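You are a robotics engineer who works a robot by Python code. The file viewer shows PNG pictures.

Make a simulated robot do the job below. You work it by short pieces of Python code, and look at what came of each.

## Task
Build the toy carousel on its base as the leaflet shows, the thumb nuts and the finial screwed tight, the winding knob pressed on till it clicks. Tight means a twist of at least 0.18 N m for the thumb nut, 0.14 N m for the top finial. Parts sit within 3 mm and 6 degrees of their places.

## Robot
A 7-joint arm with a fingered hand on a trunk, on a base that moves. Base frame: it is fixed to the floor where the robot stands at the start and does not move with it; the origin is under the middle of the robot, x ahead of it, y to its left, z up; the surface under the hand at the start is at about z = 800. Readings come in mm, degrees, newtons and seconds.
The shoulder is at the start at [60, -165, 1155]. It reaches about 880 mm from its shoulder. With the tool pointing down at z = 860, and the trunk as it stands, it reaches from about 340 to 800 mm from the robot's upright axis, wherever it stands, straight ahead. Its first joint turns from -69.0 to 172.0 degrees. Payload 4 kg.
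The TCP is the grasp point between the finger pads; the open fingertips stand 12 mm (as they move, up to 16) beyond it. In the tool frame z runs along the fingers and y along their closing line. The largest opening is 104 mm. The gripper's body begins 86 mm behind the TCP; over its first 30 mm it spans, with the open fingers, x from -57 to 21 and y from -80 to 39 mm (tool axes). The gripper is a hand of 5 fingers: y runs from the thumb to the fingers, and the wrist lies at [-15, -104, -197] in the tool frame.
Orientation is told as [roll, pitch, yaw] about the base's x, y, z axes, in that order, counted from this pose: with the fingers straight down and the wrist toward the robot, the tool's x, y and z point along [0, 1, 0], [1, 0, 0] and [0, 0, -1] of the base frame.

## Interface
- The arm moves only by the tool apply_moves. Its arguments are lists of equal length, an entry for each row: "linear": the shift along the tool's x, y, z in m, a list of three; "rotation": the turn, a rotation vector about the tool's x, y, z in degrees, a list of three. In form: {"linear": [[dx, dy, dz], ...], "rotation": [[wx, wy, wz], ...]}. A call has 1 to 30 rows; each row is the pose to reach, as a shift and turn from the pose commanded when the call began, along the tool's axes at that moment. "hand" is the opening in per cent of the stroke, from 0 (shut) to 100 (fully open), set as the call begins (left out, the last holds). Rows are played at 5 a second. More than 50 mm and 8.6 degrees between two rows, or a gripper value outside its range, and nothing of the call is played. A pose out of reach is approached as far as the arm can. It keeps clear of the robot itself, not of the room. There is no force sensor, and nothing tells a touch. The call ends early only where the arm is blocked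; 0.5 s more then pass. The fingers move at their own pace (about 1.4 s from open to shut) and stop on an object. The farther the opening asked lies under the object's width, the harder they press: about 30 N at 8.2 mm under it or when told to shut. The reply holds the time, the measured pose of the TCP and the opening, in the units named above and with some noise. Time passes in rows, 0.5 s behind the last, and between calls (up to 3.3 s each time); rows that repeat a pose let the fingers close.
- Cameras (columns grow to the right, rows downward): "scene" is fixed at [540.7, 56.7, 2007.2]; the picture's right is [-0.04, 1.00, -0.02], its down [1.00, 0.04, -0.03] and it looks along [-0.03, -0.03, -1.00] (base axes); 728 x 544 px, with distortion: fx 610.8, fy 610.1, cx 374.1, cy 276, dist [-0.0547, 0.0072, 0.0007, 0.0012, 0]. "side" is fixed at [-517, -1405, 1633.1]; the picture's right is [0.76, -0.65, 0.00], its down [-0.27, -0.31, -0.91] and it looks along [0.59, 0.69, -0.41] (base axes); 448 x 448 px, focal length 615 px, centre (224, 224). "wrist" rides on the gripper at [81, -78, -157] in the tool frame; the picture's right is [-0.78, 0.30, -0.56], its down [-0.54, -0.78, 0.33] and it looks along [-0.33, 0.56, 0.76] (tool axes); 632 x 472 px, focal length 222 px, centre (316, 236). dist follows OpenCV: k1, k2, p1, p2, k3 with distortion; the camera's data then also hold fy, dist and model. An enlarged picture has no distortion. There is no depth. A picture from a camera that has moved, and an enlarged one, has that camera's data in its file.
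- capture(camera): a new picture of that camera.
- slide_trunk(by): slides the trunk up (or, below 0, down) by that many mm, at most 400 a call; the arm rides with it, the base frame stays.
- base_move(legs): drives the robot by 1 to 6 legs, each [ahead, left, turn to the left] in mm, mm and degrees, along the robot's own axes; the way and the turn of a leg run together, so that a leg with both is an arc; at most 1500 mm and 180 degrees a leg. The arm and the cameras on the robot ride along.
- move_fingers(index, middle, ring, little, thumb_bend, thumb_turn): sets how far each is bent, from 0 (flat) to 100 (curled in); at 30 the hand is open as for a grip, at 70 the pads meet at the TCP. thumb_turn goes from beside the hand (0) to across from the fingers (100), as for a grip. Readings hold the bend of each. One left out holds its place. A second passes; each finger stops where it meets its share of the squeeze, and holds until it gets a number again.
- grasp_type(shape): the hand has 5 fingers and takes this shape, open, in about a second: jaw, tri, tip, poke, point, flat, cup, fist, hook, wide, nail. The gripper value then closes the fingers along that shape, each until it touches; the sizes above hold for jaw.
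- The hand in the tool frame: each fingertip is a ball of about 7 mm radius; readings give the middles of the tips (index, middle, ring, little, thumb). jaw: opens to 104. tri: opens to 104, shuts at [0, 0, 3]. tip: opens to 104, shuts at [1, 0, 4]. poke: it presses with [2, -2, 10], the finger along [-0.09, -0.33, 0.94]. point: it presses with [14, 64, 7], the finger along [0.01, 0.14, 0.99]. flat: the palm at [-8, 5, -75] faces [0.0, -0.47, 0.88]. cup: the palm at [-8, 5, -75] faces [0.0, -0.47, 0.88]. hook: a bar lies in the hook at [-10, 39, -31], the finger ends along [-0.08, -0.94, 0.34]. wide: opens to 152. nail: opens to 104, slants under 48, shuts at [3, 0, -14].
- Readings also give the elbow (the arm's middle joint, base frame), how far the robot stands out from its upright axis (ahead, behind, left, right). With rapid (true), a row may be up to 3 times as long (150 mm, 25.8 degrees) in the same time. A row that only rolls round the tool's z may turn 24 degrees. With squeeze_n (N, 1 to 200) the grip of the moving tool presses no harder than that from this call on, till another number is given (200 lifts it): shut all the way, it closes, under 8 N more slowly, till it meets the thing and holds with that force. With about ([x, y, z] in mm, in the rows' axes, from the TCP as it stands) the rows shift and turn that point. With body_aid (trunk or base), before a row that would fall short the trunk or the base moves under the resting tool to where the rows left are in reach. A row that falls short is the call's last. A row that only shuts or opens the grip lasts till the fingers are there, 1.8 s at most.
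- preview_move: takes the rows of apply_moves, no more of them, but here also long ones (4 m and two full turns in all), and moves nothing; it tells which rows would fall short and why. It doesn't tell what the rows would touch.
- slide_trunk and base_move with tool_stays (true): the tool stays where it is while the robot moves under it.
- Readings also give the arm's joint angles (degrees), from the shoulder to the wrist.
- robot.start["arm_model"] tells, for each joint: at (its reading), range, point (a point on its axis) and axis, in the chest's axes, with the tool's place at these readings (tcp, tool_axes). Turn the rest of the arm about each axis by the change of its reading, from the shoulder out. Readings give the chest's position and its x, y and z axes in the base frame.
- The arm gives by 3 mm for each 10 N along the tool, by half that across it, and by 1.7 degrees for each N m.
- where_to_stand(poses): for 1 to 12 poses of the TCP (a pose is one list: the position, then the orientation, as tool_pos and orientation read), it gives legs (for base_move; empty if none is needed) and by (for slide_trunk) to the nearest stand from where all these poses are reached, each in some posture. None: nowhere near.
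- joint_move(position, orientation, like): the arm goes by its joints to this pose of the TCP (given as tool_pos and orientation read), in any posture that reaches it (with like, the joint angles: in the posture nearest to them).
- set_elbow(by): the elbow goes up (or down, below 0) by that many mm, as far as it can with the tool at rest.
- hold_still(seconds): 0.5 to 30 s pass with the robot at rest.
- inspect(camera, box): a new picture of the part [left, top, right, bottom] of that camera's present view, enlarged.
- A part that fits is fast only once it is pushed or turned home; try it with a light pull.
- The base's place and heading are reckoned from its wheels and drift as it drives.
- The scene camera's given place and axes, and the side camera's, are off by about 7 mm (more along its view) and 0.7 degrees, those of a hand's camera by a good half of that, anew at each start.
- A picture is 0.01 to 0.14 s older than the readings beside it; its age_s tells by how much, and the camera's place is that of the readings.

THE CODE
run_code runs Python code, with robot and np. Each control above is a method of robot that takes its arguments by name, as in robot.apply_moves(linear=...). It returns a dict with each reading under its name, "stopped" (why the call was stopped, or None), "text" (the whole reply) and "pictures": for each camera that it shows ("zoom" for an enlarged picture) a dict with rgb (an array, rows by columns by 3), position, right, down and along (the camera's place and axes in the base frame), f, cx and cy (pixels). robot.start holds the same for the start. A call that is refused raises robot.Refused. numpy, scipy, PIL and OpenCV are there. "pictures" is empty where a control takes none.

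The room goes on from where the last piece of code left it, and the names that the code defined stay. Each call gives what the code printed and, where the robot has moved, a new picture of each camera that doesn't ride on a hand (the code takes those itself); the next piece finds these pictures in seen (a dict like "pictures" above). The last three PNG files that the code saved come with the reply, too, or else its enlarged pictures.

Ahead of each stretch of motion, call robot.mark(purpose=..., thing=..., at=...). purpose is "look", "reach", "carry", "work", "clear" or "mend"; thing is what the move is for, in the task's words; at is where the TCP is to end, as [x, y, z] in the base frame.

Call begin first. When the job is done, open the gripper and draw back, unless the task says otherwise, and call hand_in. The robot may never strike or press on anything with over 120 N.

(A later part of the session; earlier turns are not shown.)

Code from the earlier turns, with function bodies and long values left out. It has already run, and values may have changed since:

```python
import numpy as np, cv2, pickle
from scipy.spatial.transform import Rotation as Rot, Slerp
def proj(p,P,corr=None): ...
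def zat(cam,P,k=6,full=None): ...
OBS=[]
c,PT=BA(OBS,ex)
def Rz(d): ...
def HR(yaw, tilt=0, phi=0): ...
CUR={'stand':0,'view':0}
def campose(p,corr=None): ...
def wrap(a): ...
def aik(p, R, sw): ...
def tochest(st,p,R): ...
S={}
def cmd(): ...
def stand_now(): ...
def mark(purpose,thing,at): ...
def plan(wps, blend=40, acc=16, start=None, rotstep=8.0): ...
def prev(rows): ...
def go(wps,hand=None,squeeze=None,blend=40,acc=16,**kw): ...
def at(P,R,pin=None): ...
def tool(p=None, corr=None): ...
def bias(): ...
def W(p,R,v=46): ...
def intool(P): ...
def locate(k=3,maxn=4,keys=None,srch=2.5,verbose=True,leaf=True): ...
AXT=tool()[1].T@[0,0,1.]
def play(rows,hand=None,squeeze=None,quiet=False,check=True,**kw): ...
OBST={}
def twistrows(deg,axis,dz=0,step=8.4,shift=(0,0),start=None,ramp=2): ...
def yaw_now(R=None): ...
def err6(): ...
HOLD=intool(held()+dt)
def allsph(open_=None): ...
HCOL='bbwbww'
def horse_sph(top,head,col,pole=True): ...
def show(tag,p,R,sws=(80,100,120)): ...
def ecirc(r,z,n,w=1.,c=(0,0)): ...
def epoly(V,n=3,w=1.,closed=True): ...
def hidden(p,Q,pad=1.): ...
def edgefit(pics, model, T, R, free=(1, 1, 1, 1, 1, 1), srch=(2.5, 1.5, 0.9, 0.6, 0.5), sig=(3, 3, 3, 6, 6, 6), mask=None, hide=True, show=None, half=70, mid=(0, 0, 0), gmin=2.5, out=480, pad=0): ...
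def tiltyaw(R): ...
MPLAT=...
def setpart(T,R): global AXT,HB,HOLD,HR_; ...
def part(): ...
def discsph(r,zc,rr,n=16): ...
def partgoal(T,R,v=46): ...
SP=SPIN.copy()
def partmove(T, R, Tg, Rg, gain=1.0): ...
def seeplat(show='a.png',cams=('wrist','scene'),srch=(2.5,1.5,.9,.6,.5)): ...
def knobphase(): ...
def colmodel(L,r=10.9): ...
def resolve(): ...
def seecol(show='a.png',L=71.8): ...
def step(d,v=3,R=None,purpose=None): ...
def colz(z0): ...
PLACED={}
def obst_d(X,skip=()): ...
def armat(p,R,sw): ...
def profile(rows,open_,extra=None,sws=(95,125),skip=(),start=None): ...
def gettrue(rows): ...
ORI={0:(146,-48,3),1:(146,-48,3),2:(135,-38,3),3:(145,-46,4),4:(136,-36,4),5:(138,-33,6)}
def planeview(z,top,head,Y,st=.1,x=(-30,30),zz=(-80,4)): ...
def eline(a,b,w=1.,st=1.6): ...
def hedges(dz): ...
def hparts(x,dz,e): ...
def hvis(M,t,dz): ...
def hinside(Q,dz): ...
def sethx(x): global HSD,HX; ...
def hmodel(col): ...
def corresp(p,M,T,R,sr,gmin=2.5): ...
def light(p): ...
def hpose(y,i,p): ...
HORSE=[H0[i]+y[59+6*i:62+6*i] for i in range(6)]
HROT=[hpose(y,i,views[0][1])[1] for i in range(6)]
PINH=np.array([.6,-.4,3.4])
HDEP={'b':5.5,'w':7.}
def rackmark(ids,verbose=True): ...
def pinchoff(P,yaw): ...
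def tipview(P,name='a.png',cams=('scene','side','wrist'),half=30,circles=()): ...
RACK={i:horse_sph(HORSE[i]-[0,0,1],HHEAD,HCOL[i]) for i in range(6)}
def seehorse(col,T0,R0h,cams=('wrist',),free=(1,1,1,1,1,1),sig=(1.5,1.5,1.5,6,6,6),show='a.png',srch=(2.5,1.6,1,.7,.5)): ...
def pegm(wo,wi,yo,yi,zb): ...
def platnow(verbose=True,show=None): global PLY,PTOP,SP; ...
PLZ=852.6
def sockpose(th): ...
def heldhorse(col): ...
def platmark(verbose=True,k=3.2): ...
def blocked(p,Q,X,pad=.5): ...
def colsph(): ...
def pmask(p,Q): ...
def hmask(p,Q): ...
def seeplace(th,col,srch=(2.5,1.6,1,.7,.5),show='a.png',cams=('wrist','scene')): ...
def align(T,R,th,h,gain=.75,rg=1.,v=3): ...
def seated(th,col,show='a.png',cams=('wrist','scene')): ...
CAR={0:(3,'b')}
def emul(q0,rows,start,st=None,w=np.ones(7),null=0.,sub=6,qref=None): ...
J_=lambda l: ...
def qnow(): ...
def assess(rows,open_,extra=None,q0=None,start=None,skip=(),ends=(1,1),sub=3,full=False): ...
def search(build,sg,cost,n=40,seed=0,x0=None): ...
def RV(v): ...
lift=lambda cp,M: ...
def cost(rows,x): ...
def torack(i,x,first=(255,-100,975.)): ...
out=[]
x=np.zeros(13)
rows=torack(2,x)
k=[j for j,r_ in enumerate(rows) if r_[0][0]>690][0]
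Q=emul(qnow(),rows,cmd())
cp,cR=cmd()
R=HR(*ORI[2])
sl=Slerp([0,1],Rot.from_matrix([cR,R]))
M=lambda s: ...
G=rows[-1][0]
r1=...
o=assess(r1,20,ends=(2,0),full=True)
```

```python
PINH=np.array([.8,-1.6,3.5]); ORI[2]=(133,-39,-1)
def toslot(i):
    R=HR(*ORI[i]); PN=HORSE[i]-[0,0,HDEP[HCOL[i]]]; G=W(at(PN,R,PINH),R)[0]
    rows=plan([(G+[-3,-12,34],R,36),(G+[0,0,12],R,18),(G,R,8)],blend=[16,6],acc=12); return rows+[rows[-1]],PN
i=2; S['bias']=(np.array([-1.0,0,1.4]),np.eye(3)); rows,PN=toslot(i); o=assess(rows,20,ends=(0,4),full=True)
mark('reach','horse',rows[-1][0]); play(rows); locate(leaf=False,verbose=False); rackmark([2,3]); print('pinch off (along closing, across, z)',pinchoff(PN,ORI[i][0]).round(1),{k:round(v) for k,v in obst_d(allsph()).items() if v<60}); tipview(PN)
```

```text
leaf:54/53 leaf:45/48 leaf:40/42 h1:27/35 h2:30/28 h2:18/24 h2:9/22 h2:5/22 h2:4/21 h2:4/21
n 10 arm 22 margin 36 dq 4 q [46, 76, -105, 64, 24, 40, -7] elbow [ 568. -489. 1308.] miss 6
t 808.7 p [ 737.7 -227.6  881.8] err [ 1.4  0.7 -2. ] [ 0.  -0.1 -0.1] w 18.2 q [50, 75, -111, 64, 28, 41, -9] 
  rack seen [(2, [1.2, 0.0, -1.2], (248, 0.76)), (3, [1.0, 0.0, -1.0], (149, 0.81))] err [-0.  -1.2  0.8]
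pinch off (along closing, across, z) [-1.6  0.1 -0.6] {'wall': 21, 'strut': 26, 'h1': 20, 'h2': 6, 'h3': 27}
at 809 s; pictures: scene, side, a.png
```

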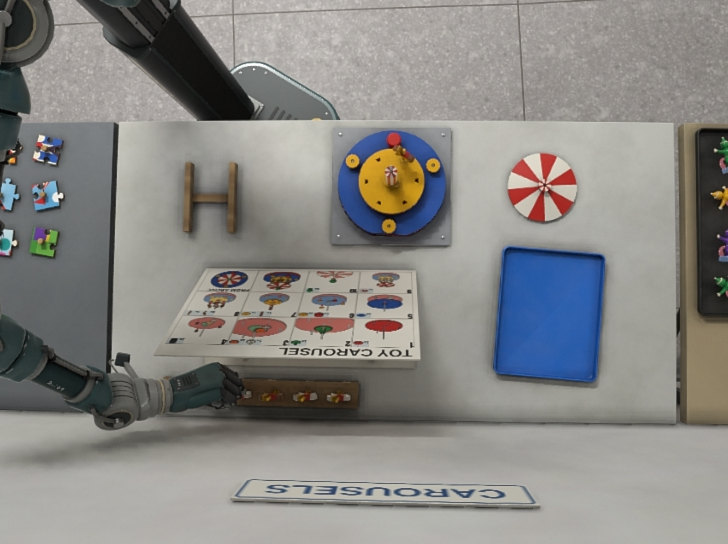

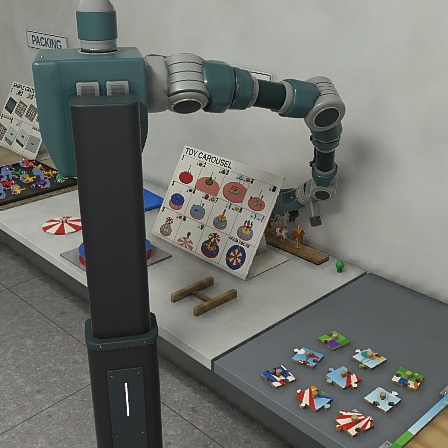

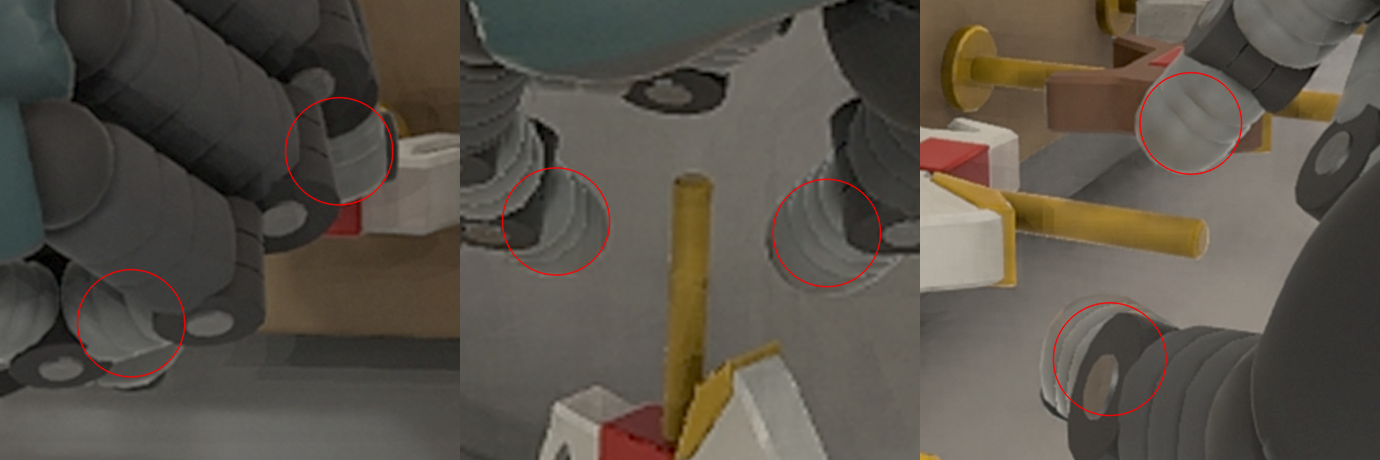

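```python
def pickhorse(i,PN,side=True):
    col=HCOL[i]; off=pinchoff(PN,ORI[i][0]); d=Rz(ORI[i][0])@(-off*[.5,.6,.5]); cp,cR=cmd(); mark('reach','horse',cp+d)
    if abs(off[1])>2 or abs(off[0])>3.5 or abs(off[2])>2.2: raise RuntimeError('off')
    cams=('wrist','side','scene') if side else ('wrist','scene'); nb=[j for j in RACK if j>i][:1]
    play([(cp+d,cR)]*6,hand=0,squeeze=5,check=False,quiet=True); locate(leaf=False,verbose=False); rackmark(nb,False)
    T,R,sd,info=seehorse(col,HORSE[i],HROT[i],cams=cams,show='b.png',sig=(2,2,.3,4,4,4)); setpart(T,R); F=np.array(S['r']['fingertips'])[[0,4]]; pp=HOLD-AXT*((HOLD-F.mean(0))@AXT)-F.mean(0)
    print('gripped',(T-HORSE[i]).round(1),tiltyaw(R),info,F.tolist(),'pole off the pinch',pp.round(1),'depth %.1f'%((HOLD-F.mean(0))@AXT))
    if np.linalg.norm(pp[[0,2]])>3 or np.linalg.norm(F[0]-F[1])<13.5: raise RuntimeError('check the grip')
    cp,cR=cmd(); s=np.r_[-(T-HORSE[i])[:2]*.6,0]; p=cp+s+[0,0,22]; mark('carry','horse',p); go([(cp+s+[0,0,5],cR,3),(p,cR,7)],acc=4,blend=2,quiet=True); locate(leaf=False,verbose=False); rackmark(nb,False)
    T0,R0h=part(); T,R,sd,info=seehorse(col,T0,R0h,cams=cams,show='a.png',srch=(4,3,2,1.3,.8,.5)); print('lifted',(T-HORSE[i]).round(1),'slid',(T-T0).round(1),tiltyaw(R),info,np.array(S['r']['fingertips'])[[0,4]].tolist())
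    if T[2]-HORSE[i][2]<16 or info[0][2]<.5: raise RuntimeError('check the lift')
    T,R,sd,info=seehorse(col,T0,R,show=None,sig=(.7,.7,.7,6,6,6)); setpart(T,R); RACK.pop(i); S['inhand']=col
pickhorse(2,PN)
```

```text
gripped [-0.1  1.1  0.1] (array([-0.4,  1.2]), -91.1) [('wrist', 228, 0.75), ('side', 248, 0.67), ('scene', 66, 0.74)] [[0.8, 7.1, 5.2], [0.3, -8.2, 3.4]] pole off the pinch [-0.1  0.7  0.1] depth 7.4
lifted [-0.6  1.1 22.5] slid [ 0.3  1.9 -1. ] (array([-3.7,  3.9]), -91.3) [('wrist', 216, 0.73), ('side', 244, 0.59), ('scene', 61, 0.82)] [[0.8, 7.1, 5.2], [0.3, -8.2, 3.4]]
at 812 s; pictures: scene, side, b.png, a.png
```

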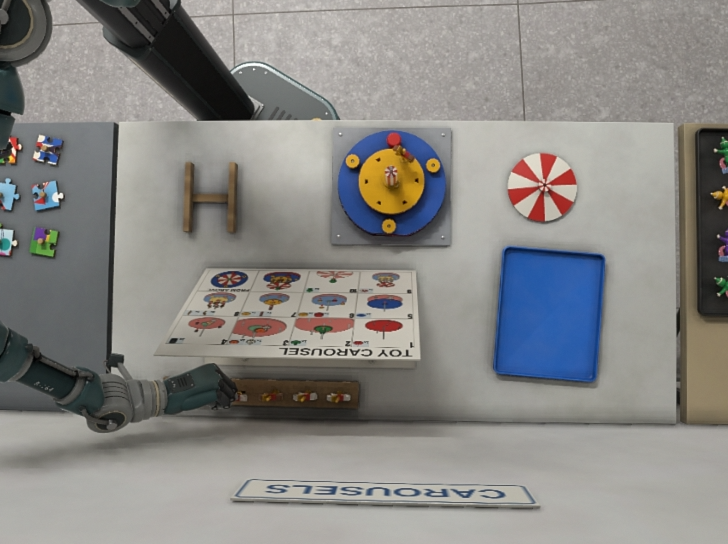

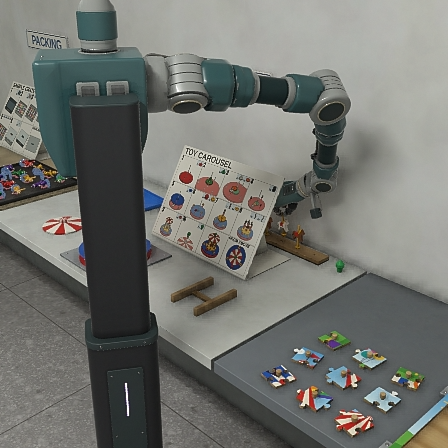

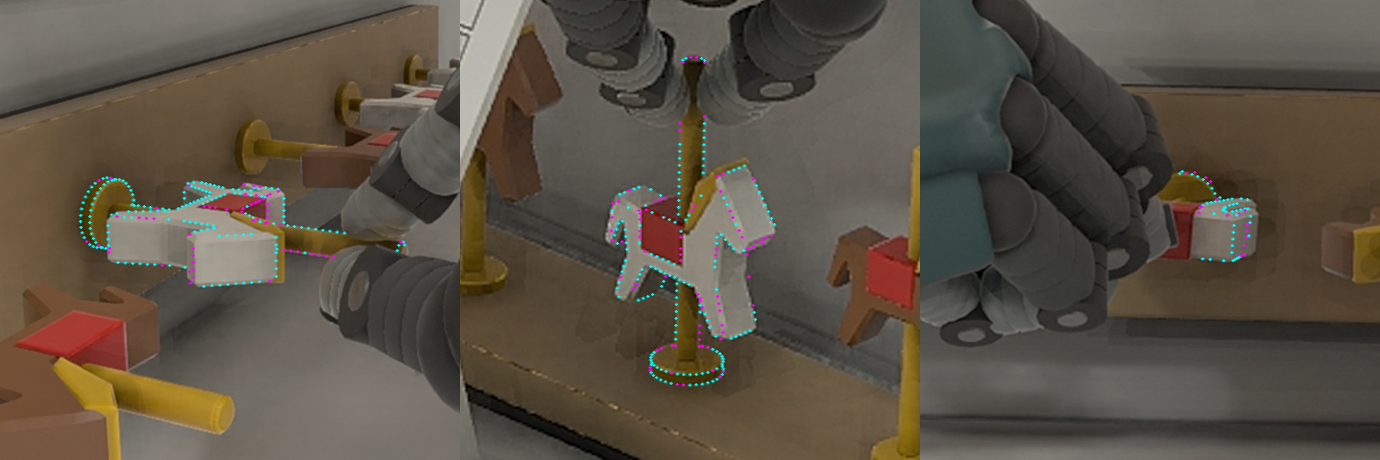

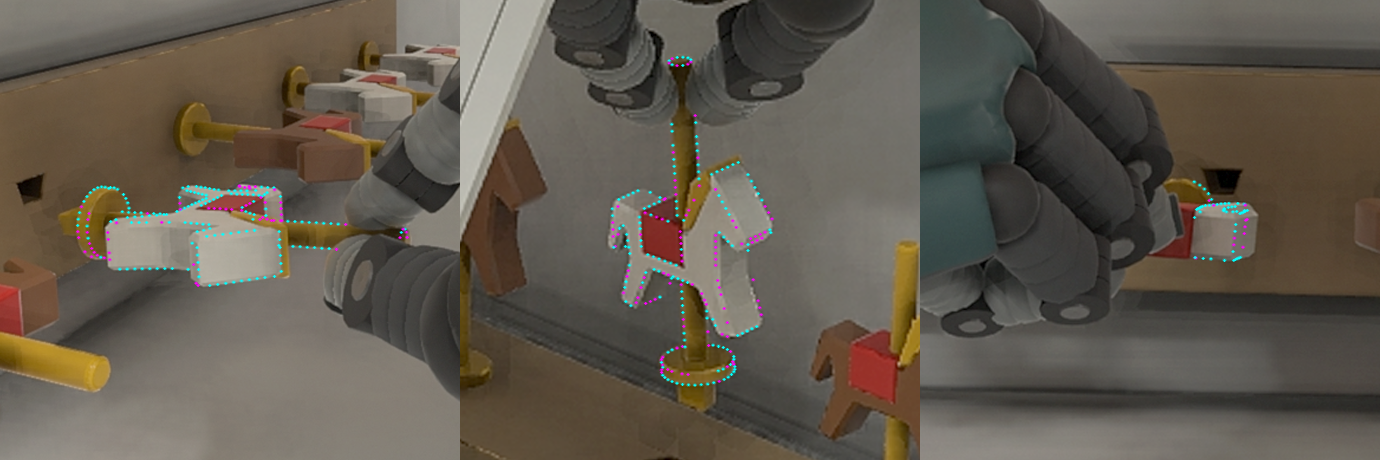

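```python
def tocar(th,x,out,h=5):
    K,a=sockpose(th); g_=partgoal(K+[0,0,82+h],Rz(a+90)); cp,cR=cmd(); sl=Slerp([0,1],Rot.from_matrix([cR,g_[1]])); M=lambda s:sl(s).as_matrix(); G=g_[0]; u=Rz(a)@[1,0,0]; f=Rz(a+90)@[1,0,0]
    w=out(cp,cR)+[(np.array([640,-392,965.]),M(.08),44),(np.array([445+x[0],-415,960+x[1]]),RV(x[2:5])@M(.35),46),(np.array([G[0]+30+x[5],-150,965]),RV(x[6:9])@M(.85),46),(G+u*16+f*8+[0,0,18],g_[1],30),(G,g_[1],9)]
    rows=plan(w,blend=[14]*(len(w)-5)+[40,110,80,12],acc=12); return rows+[rows[-1]]*2
EX=heldhorse('w'); S['bias']=(np.array([.3,.3,.8]),bias()[1])
out=lambda cp,cR:[(cp+[-4,-3,60],cR,30),(cp+[-22,-70,75],cR,44)]
rows=tocar(214,np.zeros(9),out); o=assess(rows,4,EX,ends=(0,4),full=True); print(prev(rows)); Q=emul(qnow(),rows,cmd(),sub=3); print(Q[6::2,4:].round().astype(int).tolist())
```

```text
h1:21/22 h3:28/24 leaf:34/27 leaf:19/38 leaf:4/53 leaf:4/77 leaf:21/99 leaf:40/99 leaf:55/99 leaf:65/99 table:80/99 stand:62/99 stand:59/99 stand:60/99 stand:60/99 stand:61/99 stand:74/99 table:82/99 deck:79/99 deck:59/99 studR:39/99 studR:30/99 plat:24/99 plat:19/99 plat:14/99 plat:8/99 plat:3/99 plat:3/99 plat:3/99
n 29 arm 23 margin 0 dq 43 q [75, 41, -129, 110, 125, 12, -110] elbow [ 559. -273. 1302.] miss 5
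every row is in reach
[[17, 43, -14], [18, 42, -25], [17, 37, -35], [18, 25, -42], [31, 12, -52], [102, 16, -112], [120, 20, -119], [127, 21, -117], [130, 18, -114], [128, 15, -112], [125, 12, -110], [125, 12, -110]]
at 812 s; pictures: scene, side
```

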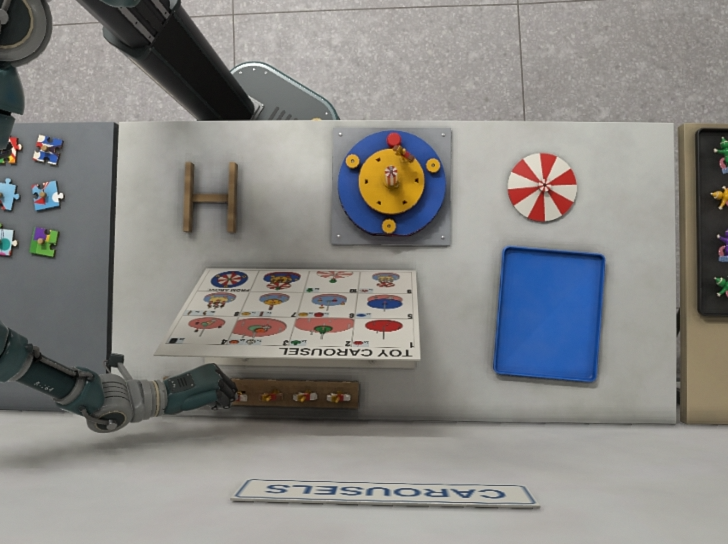

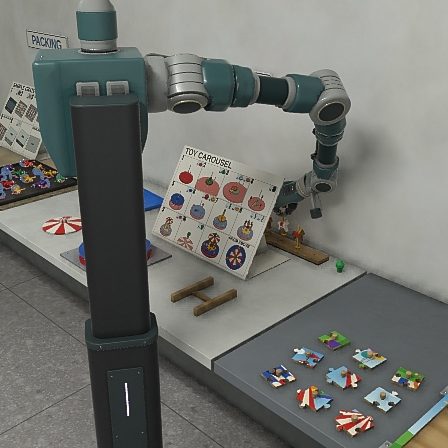

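```python
def tocar(th,x,out,h=5):
    K,a=sockpose(th); g_=partgoal(K+[0,0,82+h],Rz(a+90)); cp,cR=cmd(); sl=Slerp([0,1],Rot.from_matrix([cR,g_[1]])); M=lambda s:sl(s).as_matrix(); G=g_[0]; u=Rz(a)@[1,0,0]; f=Rz(a+90)@[1,0,0]
    w=out(cp,cR)+[(np.array([715,-408,960.]),cR,44),(np.array([465+x[0],-415,950+x[1]]),RV(x[2:5])@M(.35),46),(np.array([G[0]+60+x[5],-150,958]),RV(x[6:9])@M(.85),46),(G+u*16+f*8+[0,0,18],g_[1],30),(G,g_[1],9)]
    rows=plan(w,blend=[14]*(len(w)-5)+[60,110,80,12],acc=12); return rows+[rows[-1]]*2
def costc(rows,x):
    o=assess(rows,4,EX,ends=(1,5)); return o['n']+.03*np.abs(x[2:5]).sum()+.03*np.abs(x[6:9]).sum()+2*max(0,16-o['hand'][0])+2*max(0,18-o['arm'])+max(0,12-o['m'])+.5*max(0,o['dq']-18)
out=lambda cp,cR:[(cp+[-4,-3,66],cR,30)]
rows=search(lambda x:tocar(214,x,out),[20,10,3,3,10,25,3,3,10],costc,n=45); o=assess(rows,4,EX,ends=(0,4),full=True); print(prev(rows)); Q=emul(qnow(),rows,cmd(),sub=3); print(Q[6::3].round().astype(int).tolist())
```

```text
search cost 40.6 [-14.3  26.9   5.8 -12.1  35.4  49.4  -0.7   3.4   6.6]
h1:21/22 h3:28/24 leaf:34/27 h1:19/31 h1:12/37 leaf:40/42 leaf:60/58 leaf:62/74 leaf:59/97 leaf:67/99 leaf:64/99 leaf:71/99 leaf:70/99 leaf:74/99 stand:70/99 stand:67/99 stand:63/99 stand:69/99 table:78/99 table:77/99 deck:66/99 deck:49/99 deck:42/99 plat:29/99 plat:22/99 plat:20/99 plat:14/99 plat:8/99 plat:3/99 plat:3/99 plat:3/99
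n 31 arm 23 margin 23 dq 11 q [66, 46, -116, 110, -19, -7, 29] elbow [ 561. -306. 1272.] miss 5
every row is in reach
[[57, 100, -121, 79, 22, 50, -13], [55, 106, -124, 91, 10, 54, -31], [50, 109, -121, 107, -6, 47, -41], [47, 100, -113, 119, -10, 31, -22], [51, 82, -106, 119, -18, 19, 10], [61, 68, -113, 119, -24, 5, 23], [68, 51, -119, 117, -19, -8, 28], [67, 46, -117, 111, -19, -8, 29], [66, 46, -116, 110, -19, -7, 29]]
at 812 s; pictures: scene, side
```

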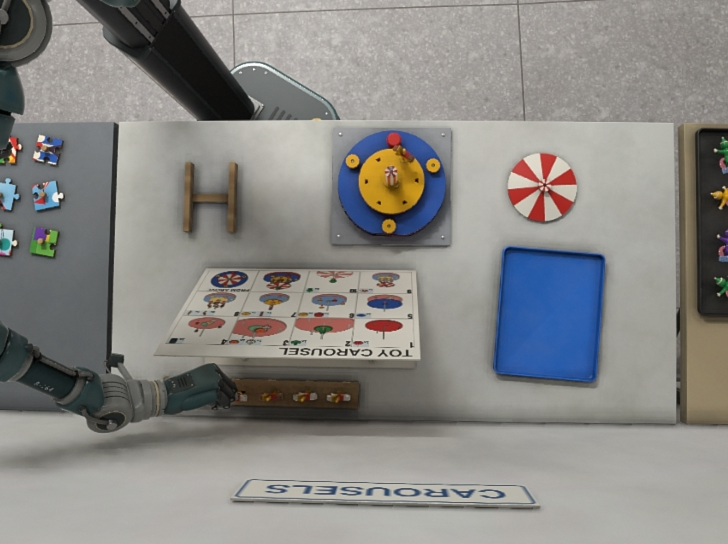

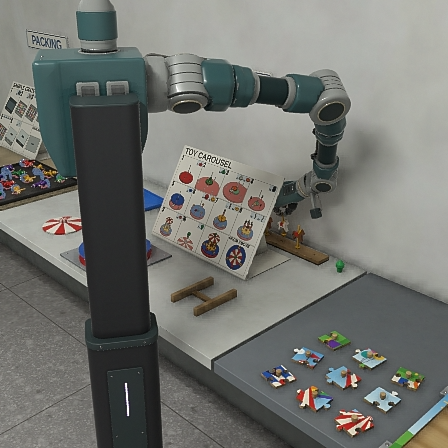

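```python
XC=np.array([-14.3,26.9,5.8,-12.1,35.4,49.4,-0.7,3.4,6.6]); out=lambda cp,cR:[(cp+[-5,-3,74],cR,34)]
rows=tocar(214,XC,out); rows=rows[:30] if len(rows)<=32 else rows; o=assess(rows,4,EX,ends=(0,4),full=True)
if o['hand'][0]>12 and o['m']>15:
    mark('carry','horse',rows[-1][0]); play(rows); print(S['r']['elbow']); T,R,e,a,dy=seeplace(214,'w',srch=(5,4,3,2,1.3,.8,.5))
```

```text
h1:21/22 h3:28/24 leaf:31/27 leaf:24/32 h1:14/37 leaf:37/42 leaf:58/56 leaf:62/72 leaf:58/95 leaf:68/99 leaf:64/99 leaf:71/99 leaf:70/99 leaf:74/99 stand:70/99 stand:67/99 stand:63/99 stand:68/99 table:78/99 table:77/99 deck:67/99 deck:49/99 deck:42/99 plat:29/99 plat:22/99 plat:20/99 plat:15/99 plat:8/99 plat:3/99 plat:3/99
n 30 arm 23 margin 22 dq 11 q [66, 46, -116, 110, -18, -7, 27] elbow [ 561. -307. 1271.] miss 5
t 818.5 p [270.9  11.6 938. ] err [-0.4  0.5  3.2] [-0.2 -0.1 -0.3] w 0.1 q [64, 46, -115, 109, -15, -6, 24] 
[553.7, -296.1, 1268.5]
peg-socket [ 0.73 -2.44  7.  ] (wrist only [ 0.7 -2.1  6.7] ) top [ 0.3 -0.9 15.5] tilt [-0.3  1.1] yaw off 1.7 slid [ 0.8 -0.6  0. ] [('wrist', 232, 0.73), ('scene', 97, 0.46)] plat -26.7 [312.6  40.7] err [0.6 0.7 2.8] [[0.8, 7.1, 5.2], [0.3, -8.2, 3.4]]
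at 818 s; pictures: scene, side, a.png
```

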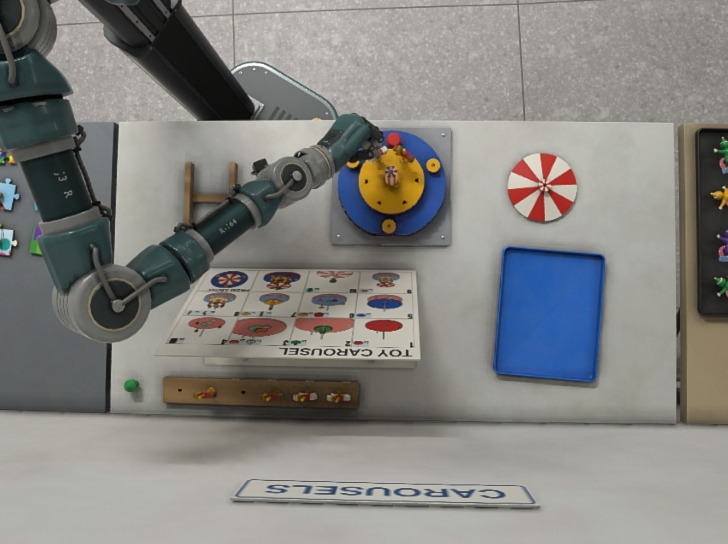

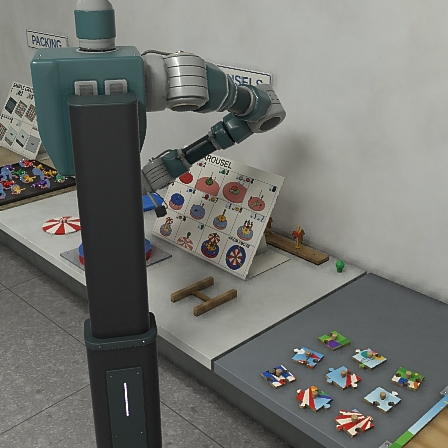

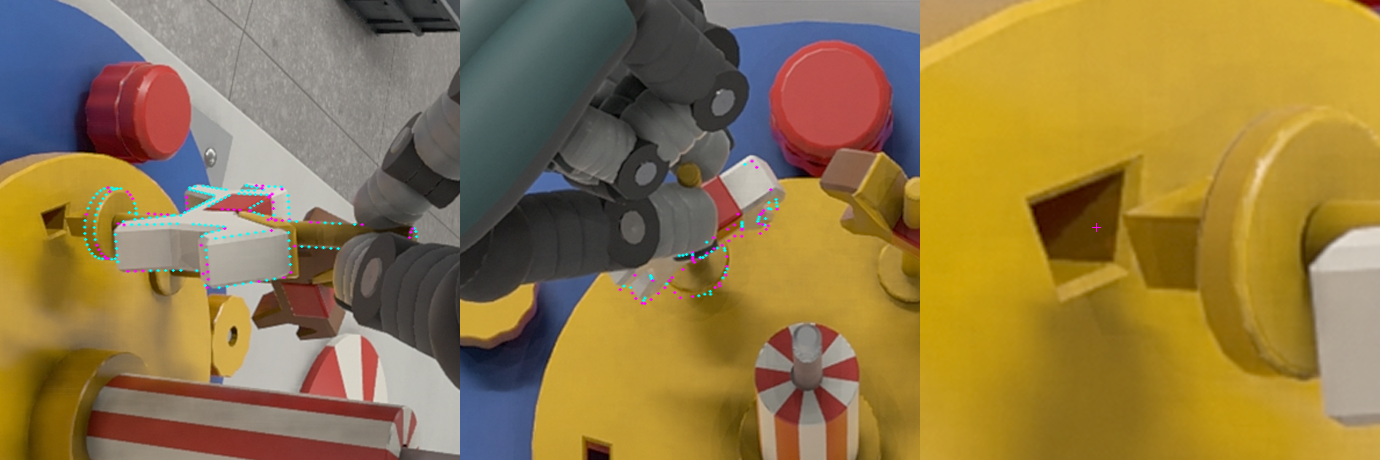

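```python
PLTH=22.
def platmodel(p,T,R,th=None):
    t=R.T@(campose(p)[0]-T); top=ecirc(62.9,-12.2,120,.8); bot=ecirc(62.9,-(th or PLTH)+.2,120,.8); u=top[:,:2]/62.9; d=t[:2]-top[:,:2]; f=(u*d).sum(1)/np.linalg.norm(d,axis=1)
    return np.vstack([top[f<-.05],bot[f>.15],MPLAT[184:]*[1,1,1,1,1,1,1.6]])
PTOP=np.array([311.4,40.6,864.6]); PLY=-25.9; z=zat('scene',PTOP,6); zw=zat('wrist',PTOP-[0,0,12],3.2)
for th in(20,21,22,23):
    T_,R_,sd,info=edgefit([z],lambda p,T,R:platmodel(p,T,R,th),PTOP,Rz(PLY),free=(1,1,0,0,0,1),srch=(1.2,.9,.6,.5),mask=pmask); T2_,R2_,sd2,info2=edgefit([zw],lambda p,T,R:platmodel(p,T,R,th),PTOP,Rz(PLY),free=(1,1,1,0,0,0),sig=(1,1,1,1,1,1),srch=(2,1.5,.9,.6,.5),mask=pmask)
    print(th,T_.round(2),tiltyaw(R_)[1],info,'| wrist',(T2_-PTOP).round(2),info2)
T_,R_,sd,info=edgefit([z,zw],platmodel,PTOP,Rz(PLY),free=(1,1,0,0,0,1),srch=(1.2,.9,.6,.5),mask=pmask,show='a.png',mid=(0,0,-12),out=640)
```

```text
20 [311.57  40.61 864.6 ] -25.9 [('scene', 121, 0.85)] | wrist [ 1.3  -0.88  0.49] [('wrist', 121, 0.64)]
21 [311.46  40.59 864.6 ] -25.9 [('scene', 125, 0.85)] | wrist [ 1.2  -0.19  0.13] [('wrist', 127, 0.87)]
22 [311.38  40.58 864.6 ] -25.9 [('scene', 124, 0.86)] | wrist [ 1.1   0.81 -0.23] [('wrist', 120, 0.8)]
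23 [311.27  40.59 864.6 ] -26.0 [('scene', 124, 0.85)] | wrist [ 0.91  1.88 -0.66] [('wrist', 121, 0.69)]
at 818 s; pictures: a.png
```

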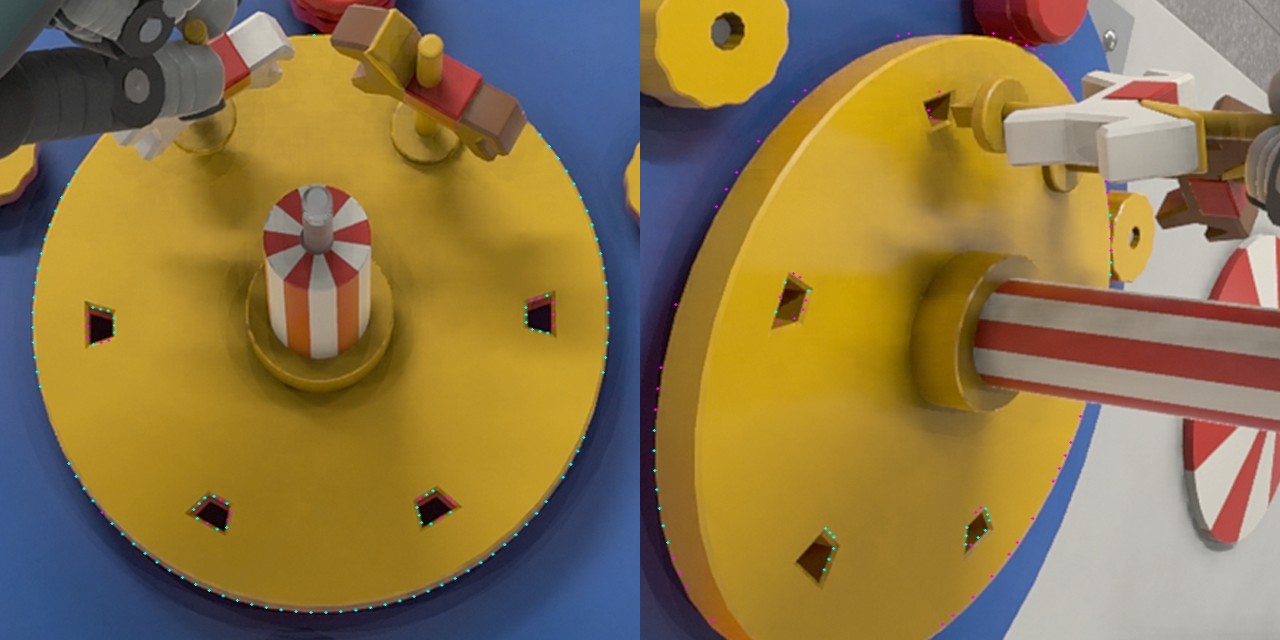

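```python
PLTH=21.3
def platnow(verbose=True,show=None,srch=(1.4,.9,.6,.5),yaw0=None):
    global PTOP,PLY,SP
    z=zat('scene',PTOP,6); T,R,sd,info=edgefit([z],platmodel,PTOP,Rz(PLY if yaw0 is None else yaw0),free=(1,1,0,0,0,1),srch=srch,mask=pmask,show=show,mid=(0,0,-12))
    if info[0][1]>35 and info[0][2]>.6: PTOP=T; PLY=tiltyaw(R)[1]; SP=np.r_[T[:2],973.7]; OBST['spin']=(SP,3); OBST['col']=(np.r_[SP[:2],936.8],11)
    else: verbose=True
    if verbose: print('  platform',T.round(2),tiltyaw(R)[1],info,sd[[0,1,5]])
def platmark(verbose=True,k=3.2):
    v=CUR['view']; z=zat('wrist',PTOP-[0,0,12],k); T,R,sd,info=edgefit([z],platmodel,PTOP,Rz(PLY),free=(1,1,1,0,0,0),sig=(1,1,1,1,1,1),srch=(2.2,1.5,.9,.6,.5),mask=pmask); S['zp']=z
    if verbose or info[0][2]<.65: print('  platform in the hand camera',(T-PTOP).round(2),info,sd[:3])
    if info[0][1]<40 or info[0][2]<.55: return False
    OBS[:]=[o for o in OBS if not(o[0].startswith('pl_') and o[1].get('view')==v)]
    for j,d in enumerate(([0,0,0],[55,0,-12],[-28,48,-12],[-28,-48,-12])):
        n='pl_%d_%d'%(v,j); PT[n]=PTOP+d; OBS.append((n,light(z),proj(z,T+d),.7))
    resolve(); return True
T_,R_=part(); platnow(); platmark(); T,R,e,a,dy=seeplace(214,'w')
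align(T,R,214,2.5); T,R,e,a,dy=seeplace(214,'w')
```

```text
platform [311.44  40.58 864.6 ] -25.9 [('scene', 122, 0.88)] [0.07 0.07 0.13]
  platform in the hand camera [1.15 0.09 0.11] [('wrist', 126, 0.85)] [0.08 0.18 0.17]
peg-socket [ 0.33 -1.28  6.54] (wrist only [ 0.5 -1.7  6.9] ) top [-0.3  0.1 15. ] tilt [-0.4  1. ] yaw off 1.2 slid [-0.3  0.6 -0.5] [('wrist', 235, 0.75), ('scene', 138, 0.64)] plat -25.9 [311.4  40.6] err [-0.4  0.4  2.8] [[0.8, 7.1, 5.2], [0.3, -8.2, 3.4]]
peg-socket [-0.13  0.24  2.08] (wrist only [-0.1  0.   2.1] ) top [-0.4 -0.2 10.6] tilt [-0.2 -0.3] yaw off 0.0 slid [ 0.1 -0.1  0. ] [('wrist', 238, 0.73), ('scene', 149, 0.61)] plat -25.8 [311.5  40.6] err [-0.7  0.2  2.3] [[0.8, 7.1, 5.2], [0.3, -8.2, 3.4]]
at 819 s; pictures: scene, side, a.png
```

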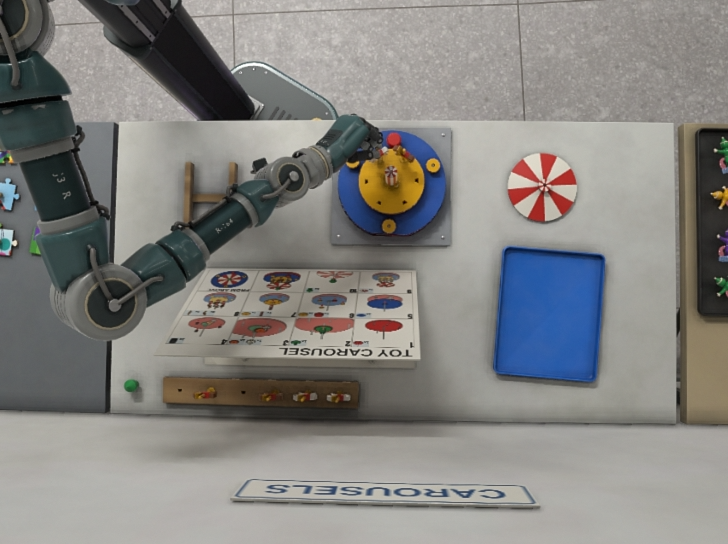

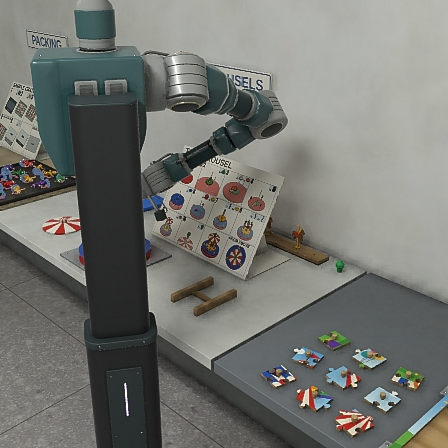

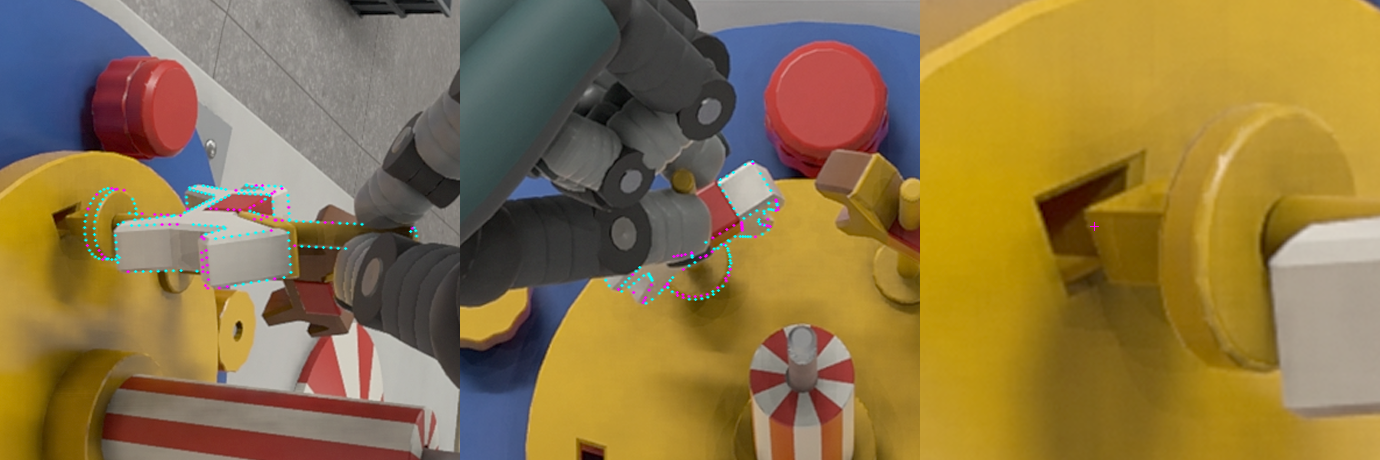

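```python
def sink(th,col,e):
    step(np.r_[-e[:2]*.6,-(e[2]+3.2)],2.2,purpose='carry'); T,R,e,a,dy=seeplace(th,col)
    if e[2]>-1.8 or np.linalg.norm(e[:2])>1.2: raise RuntimeError('not in')
    top=T-sockpose(th)[0]; step(np.r_[-top[:2]*.4,-(e[2]+8.5)-.6],2.5,purpose='carry'); return seeplace(th,col)
T,R,e,a,dy=sink(214,'w',e)
```

```text
peg-socket [ 0.32 -0.63 -4.11] (wrist only [ 0.4 -0.1 -4.4] ) top [ 0.3 -0.2  4.4] tilt [-0.   0.3] yaw off -0.4 slid [-0.   0.2  0.3] [('wrist', 229, 0.74), ('scene', 138, 0.65)] plat -25.7 [311.4  40.6] err [-0.2  0.1  1.1] [[0.8, 7.1, 5.2], [0.3, -8.2, 3.4]]
  platform in the hand camera [-0.26 -0.2  -0.1 ] [('wrist', 70, 0.57)] [0.13 0.37 0.35]
peg-socket [ 1.39 -0.56 -8.76] (wrist only [ 1.3  0.  -9.2] ) top [-0.3 -0.2 -0.3] tilt [-1.2  0.2] yaw off 0.2 slid [-0.1 -0.1  0.3] [('wrist', 231, 0.67), ('scene', 134, 0.4)] plat -25.0 [311.5  40.8] err [-0.1 -0.2  1.1] [[1.4, 6.6, 5.8], [-0.4, -8.9, 4.3]]
at 822 s; pictures: scene, side, a.png
```

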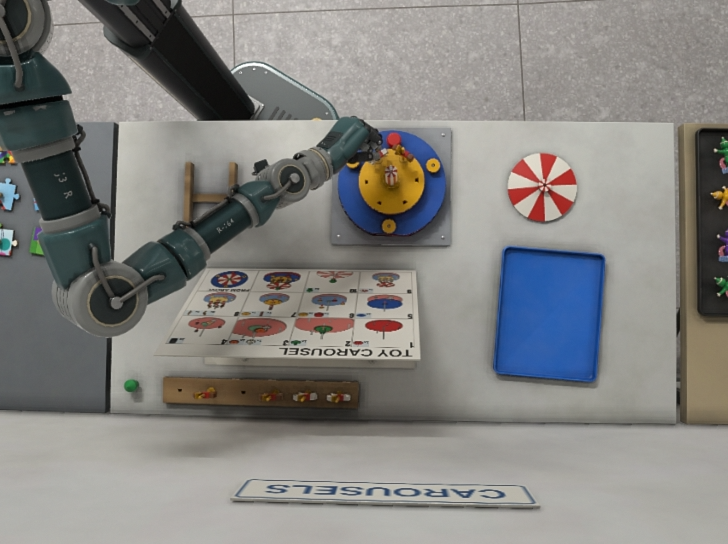

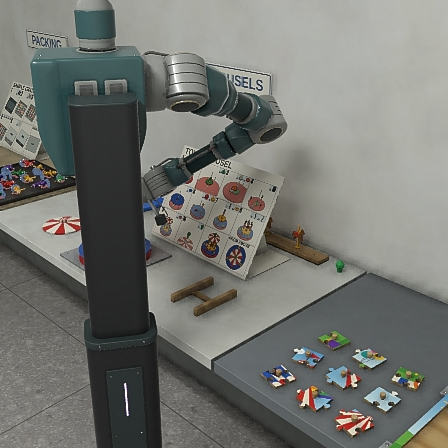

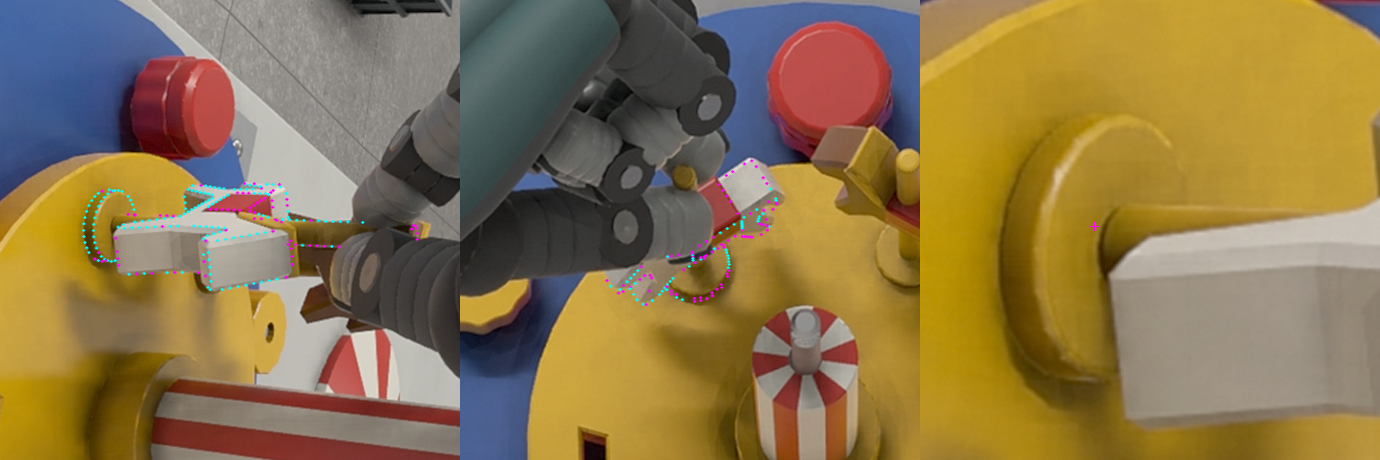

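```python
def crank(deg,dz=0,step_=6):
    global PLY
    cp,cR=cmd(); b=tool()[0]-cp; rows=twistrows(deg,np.r_[SP[:2]-b[:2],0],dz=dz,step=step_); o=assess(rows,4,ends=(0,0),skip=[('p',k) for k in PLACED]); print('crank',o['n'],o['q'].round().astype(int).tolist(),round(o['m']),round(o['dq']),o['hand'])
    if o['m']<8 or o['hand'][0]<6: raise RuntimeError('crank')
    mark('work','platform',rows[-1][0]); play(rows); setplat(PLY+deg)
def setplat(y):
    global PLY
    PLY=y
    for k,(j,c) in CAR.items(): a=PLY+60*j; PLACED[k]=horse_sph(np.r_[PTOP[:2]+48*np.array([np.cos(np.radians(a)),np.sin(np.radians(a))]),PLZ+73.5],a+90,c)
def platsearch(span=12):
    z=zat('scene',PTOP,6); best=max((edgefit([z],lambda p,T,R:MPLAT[184:],PTOP,Rz(PLY+d),free=(0,0,0,0,0,1),srch=(1.5,.8,.5),mask=pmask) for d in np.arange(-span,span+.1,2.)),key=lambda f:f[3][0][1]*f[3][0][2]); y=tiltyaw(best[1])[1]; setplat(PLY+float(wrap(y-PLY))); y0=PLY; platnow(); setplat(y0+float(wrap(PLY-y0)))
CAR[2]=(4,'w'); k0=knobphase(); crank(-20,dz=1.0); platsearch(); T,R,e,a,dy=seeplace(194,'w'); print(k0[:2],knobphase()[:2])
```

```text
crank 6 [47, 42, -101, 111, -19, -30, 28] 33 6 (np.float64(23.581920750988026), 'col')
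t 823.4 p [263.2  26.1 921.6] err [-0.4 -0.6  0.1] [-0.2  0.1 -0.3] w 0.1 q [47, 42, -100, 111, -18, -30, 27] 
  platform [311.09  40.9  864.6 ] -32.6 [('scene', 127, 0.82)] [0.07 0.07 0.15]
  platform in the hand camera [ 0.47 -0.49  0.91] [('wrist', 103, 0.62)] [0.17 0.27 0.27]
peg-socket [-3.76  5.26 -8.32] (wrist only [-3.2  6.4 -8.6] ) top [-4.3  9.7  0.1] tilt [-0.4  3.1] yaw off -11.5 slid [ 0.3  0.1 -0.1] [('wrist', 97, 0.46), ('scene', 71, 0.44)] plat -32.6 [311.2  40.9] err [-1.  -0.   0.5] [[2.7, 3.7, 4.4], [0.7, -5.8, 3.3]]
(np.float64(20.1), np.float64(0.44)) (np.float64(24.1), np.float64(0.31))
at 823 s; pictures: scene, side, a.png
```

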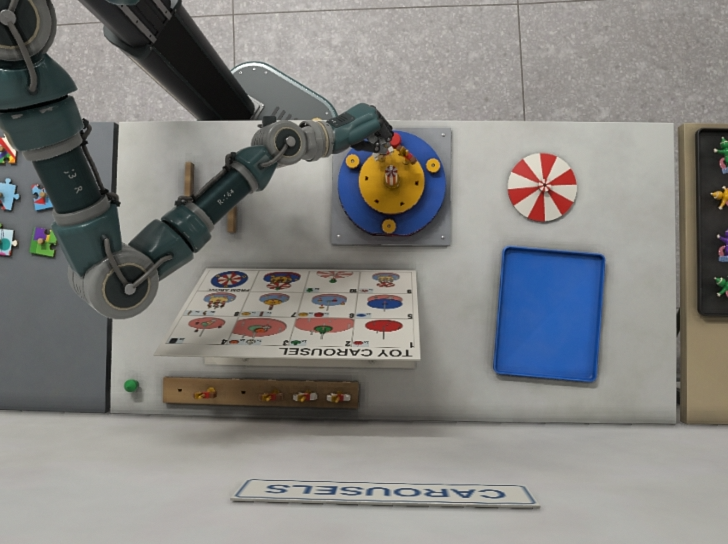

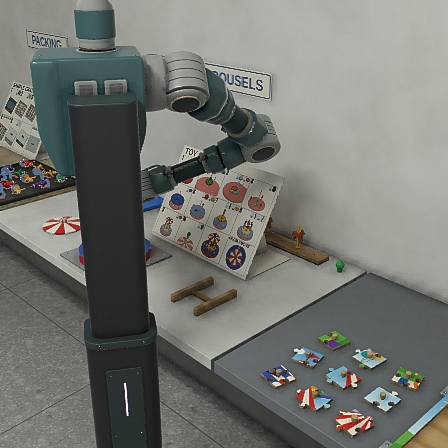

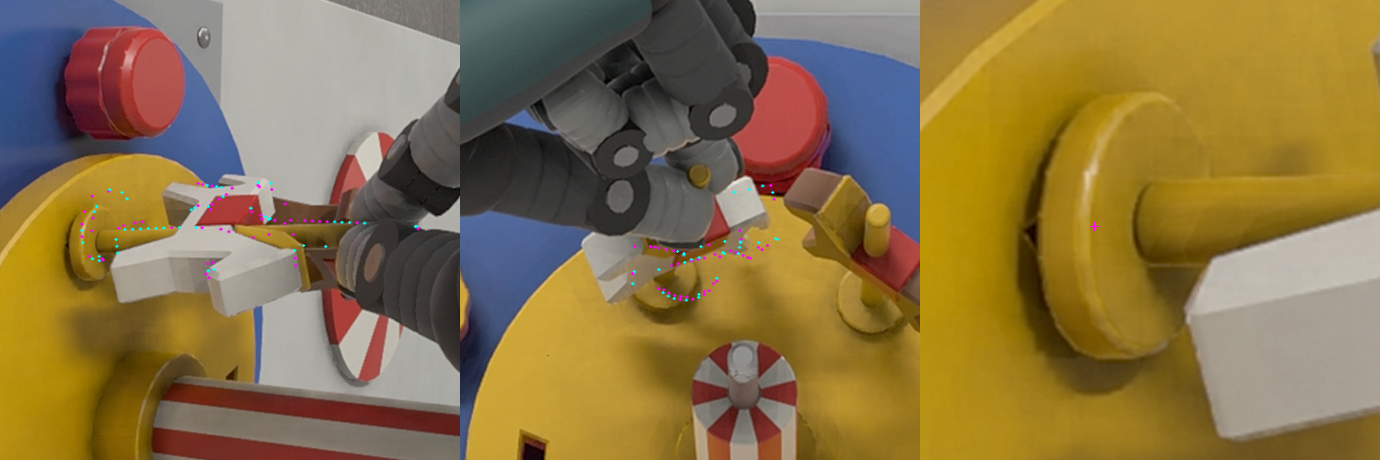

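```python
K,a=sockpose(207); tp,tR=tool(); pin=tp+tR@np.array(S['r']['fingertips'])[[0,4]].mean(0); ax=pin-K; ax/=np.linalg.norm(ax); best=None
pics=[zat(c,K+[0,0,35],3.6 if c=='wrist' else 6) for c in('wrist','scene')]
for s in(.8,1,1.2):
  for lift in(0,1.5,3):
    A=ax*[s,s,1]; A/=np.linalg.norm(A); R0h=Rot.from_rotvec(np.cross([0,0,1],A)).as_matrix()@Rz(a+90); f=edgefit(pics,hmodel('w'),K+A*(73.5+lift),R0h,sig=(2,2,2,3,3,4),srch=(2.2,1.5,1,.7,.5),pad=-1,mask=hmask); sc=sum(i[1]*i[2] for i in f[3])
    if best is None or sc>best[0]: best=(sc,f)
T,R,sd,info=edgefit(pics,hmodel('w'),best[1][0],best[1][1],srch=(1,.7,.5),pad=-1,mask=hmask,show='a.png',mid=(0,0,-40),half=50,out=600)
print('top',(T-K-[0,0,73.5]).round(1),'collar',(T+R@[0,0,-73.5]-K).round(1),tiltyaw(R),'yaw off %.1f'%wrap(tiltyaw(R)[1]-a-90),info,'top in tool',intool(T).round(1),'pin',(pin-K).round(1))
```

```text
top [-5.2  9.7  0.3] collar [-0.3  0.   1.1] (array([-3.8,  7.5]), -62.6) yaw off 0.0 [('wrist', 164, 0.72), ('scene', 113, 0.54)] top in tool [-4.2  0.9 -2. ] pin [-4.9  8.5 65.3]
at 823 s; pictures: a.png
```

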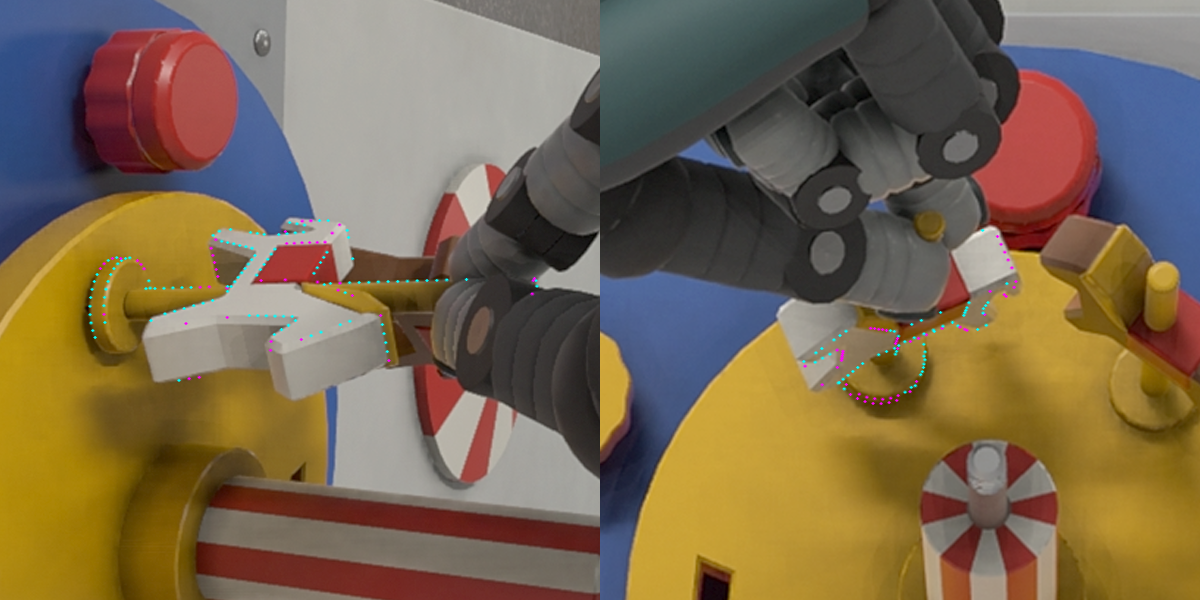

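```python
def arc(deg,yaw,dz=0,step_=6,back=0):
    cp,cR=cmd(); b=tool()[0]-cp; ax=np.r_[SP[:2]-b[:2],0]; rows=twistrows(deg,ax,dz=dz,step=step_); pin=np.array([1.5,-1,3.8]); out=[]
    for p,R in rows:
        s=wrap(yaw_now(R)-yaw_now(cR))/deg if abs(deg)<170 else 0; R2=Rz((yaw-deg)*s)@R; out.append((p+R@pin-R2@pin,R2))
    return out
def seelean(th,col):
    K,a=sockpose(th); tp,tR=tool(); pin=tp+tR@np.array(S['r']['fingertips'])[[0,4]].mean(0); ax=pin-K; ax/=np.linalg.norm(ax); best=None; pics=[zat(c,K+[0,0,35],3.6 if c=='wrist' else 6) for c in('wrist','scene')]
    for s in(.8,1,1.2):
        for lift in(0,1.5):
            A=ax*[s,s,1]; A/=np.linalg.norm(A); R0h=Rot.from_rotvec(np.cross([0,0,1],A)).as_matrix()@Rz(a+90); f=edgefit(pics,hmodel(col),K+A*(73.5+lift),R0h,sig=(2,2,2,3,3,4),srch=(2.2,1.5,1,.7,.5),pad=-1,mask=hmask); sc=sum(i[1]*i[2] for i in f[3])
            if best is None or sc>best[0]: best=(sc,f)
    T,R,sd,info=edgefit(pics,hmodel(col),best[1][0],best[1][1],srch=(1,.7,.5),pad=-1,mask=hmask,show='a.png',mid=(0,0,-40),half=50,out=520)
    print('at %.1f top'%a,(T-K-[0,0,73.5]).round(1),'collar',(T+R@[0,0,-73.5]-K).round(1),tiltyaw(R)[0],'yaw off %.1f'%wrap(tiltyaw(R)[1]-a-90),info,'top in tool',intool(T).round(1),np.array(S['r']['fingertips'])[[0,4]].tolist()); setpart(T,R); return T,R
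S['inhand']=None; rows=arc(-26,-16,step_=5); o=assess(rows,4,ends=(0,0),skip=[('p',k) for k in PLACED]); print(o['n'],o['q'].round(),o['hand'],o['dq'])
mark('work','platform',rows[-1][0]); play(rows); setplat(PLY-26); locate(leaf=False,verbose=False); platsearch(); platmark(); T,R=seelean(181,'w')
```

```text
8 [ 42.  35. -95. 109. -19. -48.  31.] (np.float64(22.48634664548605), 'col') 3.124949475551311
t 825.4 p [260.8  49.2 920.4] err [-1.6 -0.  -1.1] [-0.2  0.2 -0.2] w 0.1 q [41, 35, -94, 109, -19, -48, 31] 
  platform [311.42  41.11 864.6 ] -63.9 [('scene', 133, 0.83)] [0.07 0.07 0.16]
  platform in the hand camera [ 0.86 -0.54 -0.45] [('wrist', 105, 0.73)] [0.16 0.18 0.19]
at 176.1 top [2.5 9.3 1.2] collar [-0.2  0.4  1.8] [2.1 6.9] yaw off -0.1 [('wrist', 133, 0.68), ('scene', 145, 0.5)] top in tool [-8.8  0.3  0.7] [[1.4, 3.0, 3.6], [-0.1, -3.7, 1.4]]
at 825 s; pictures: scene, side, a.png
```

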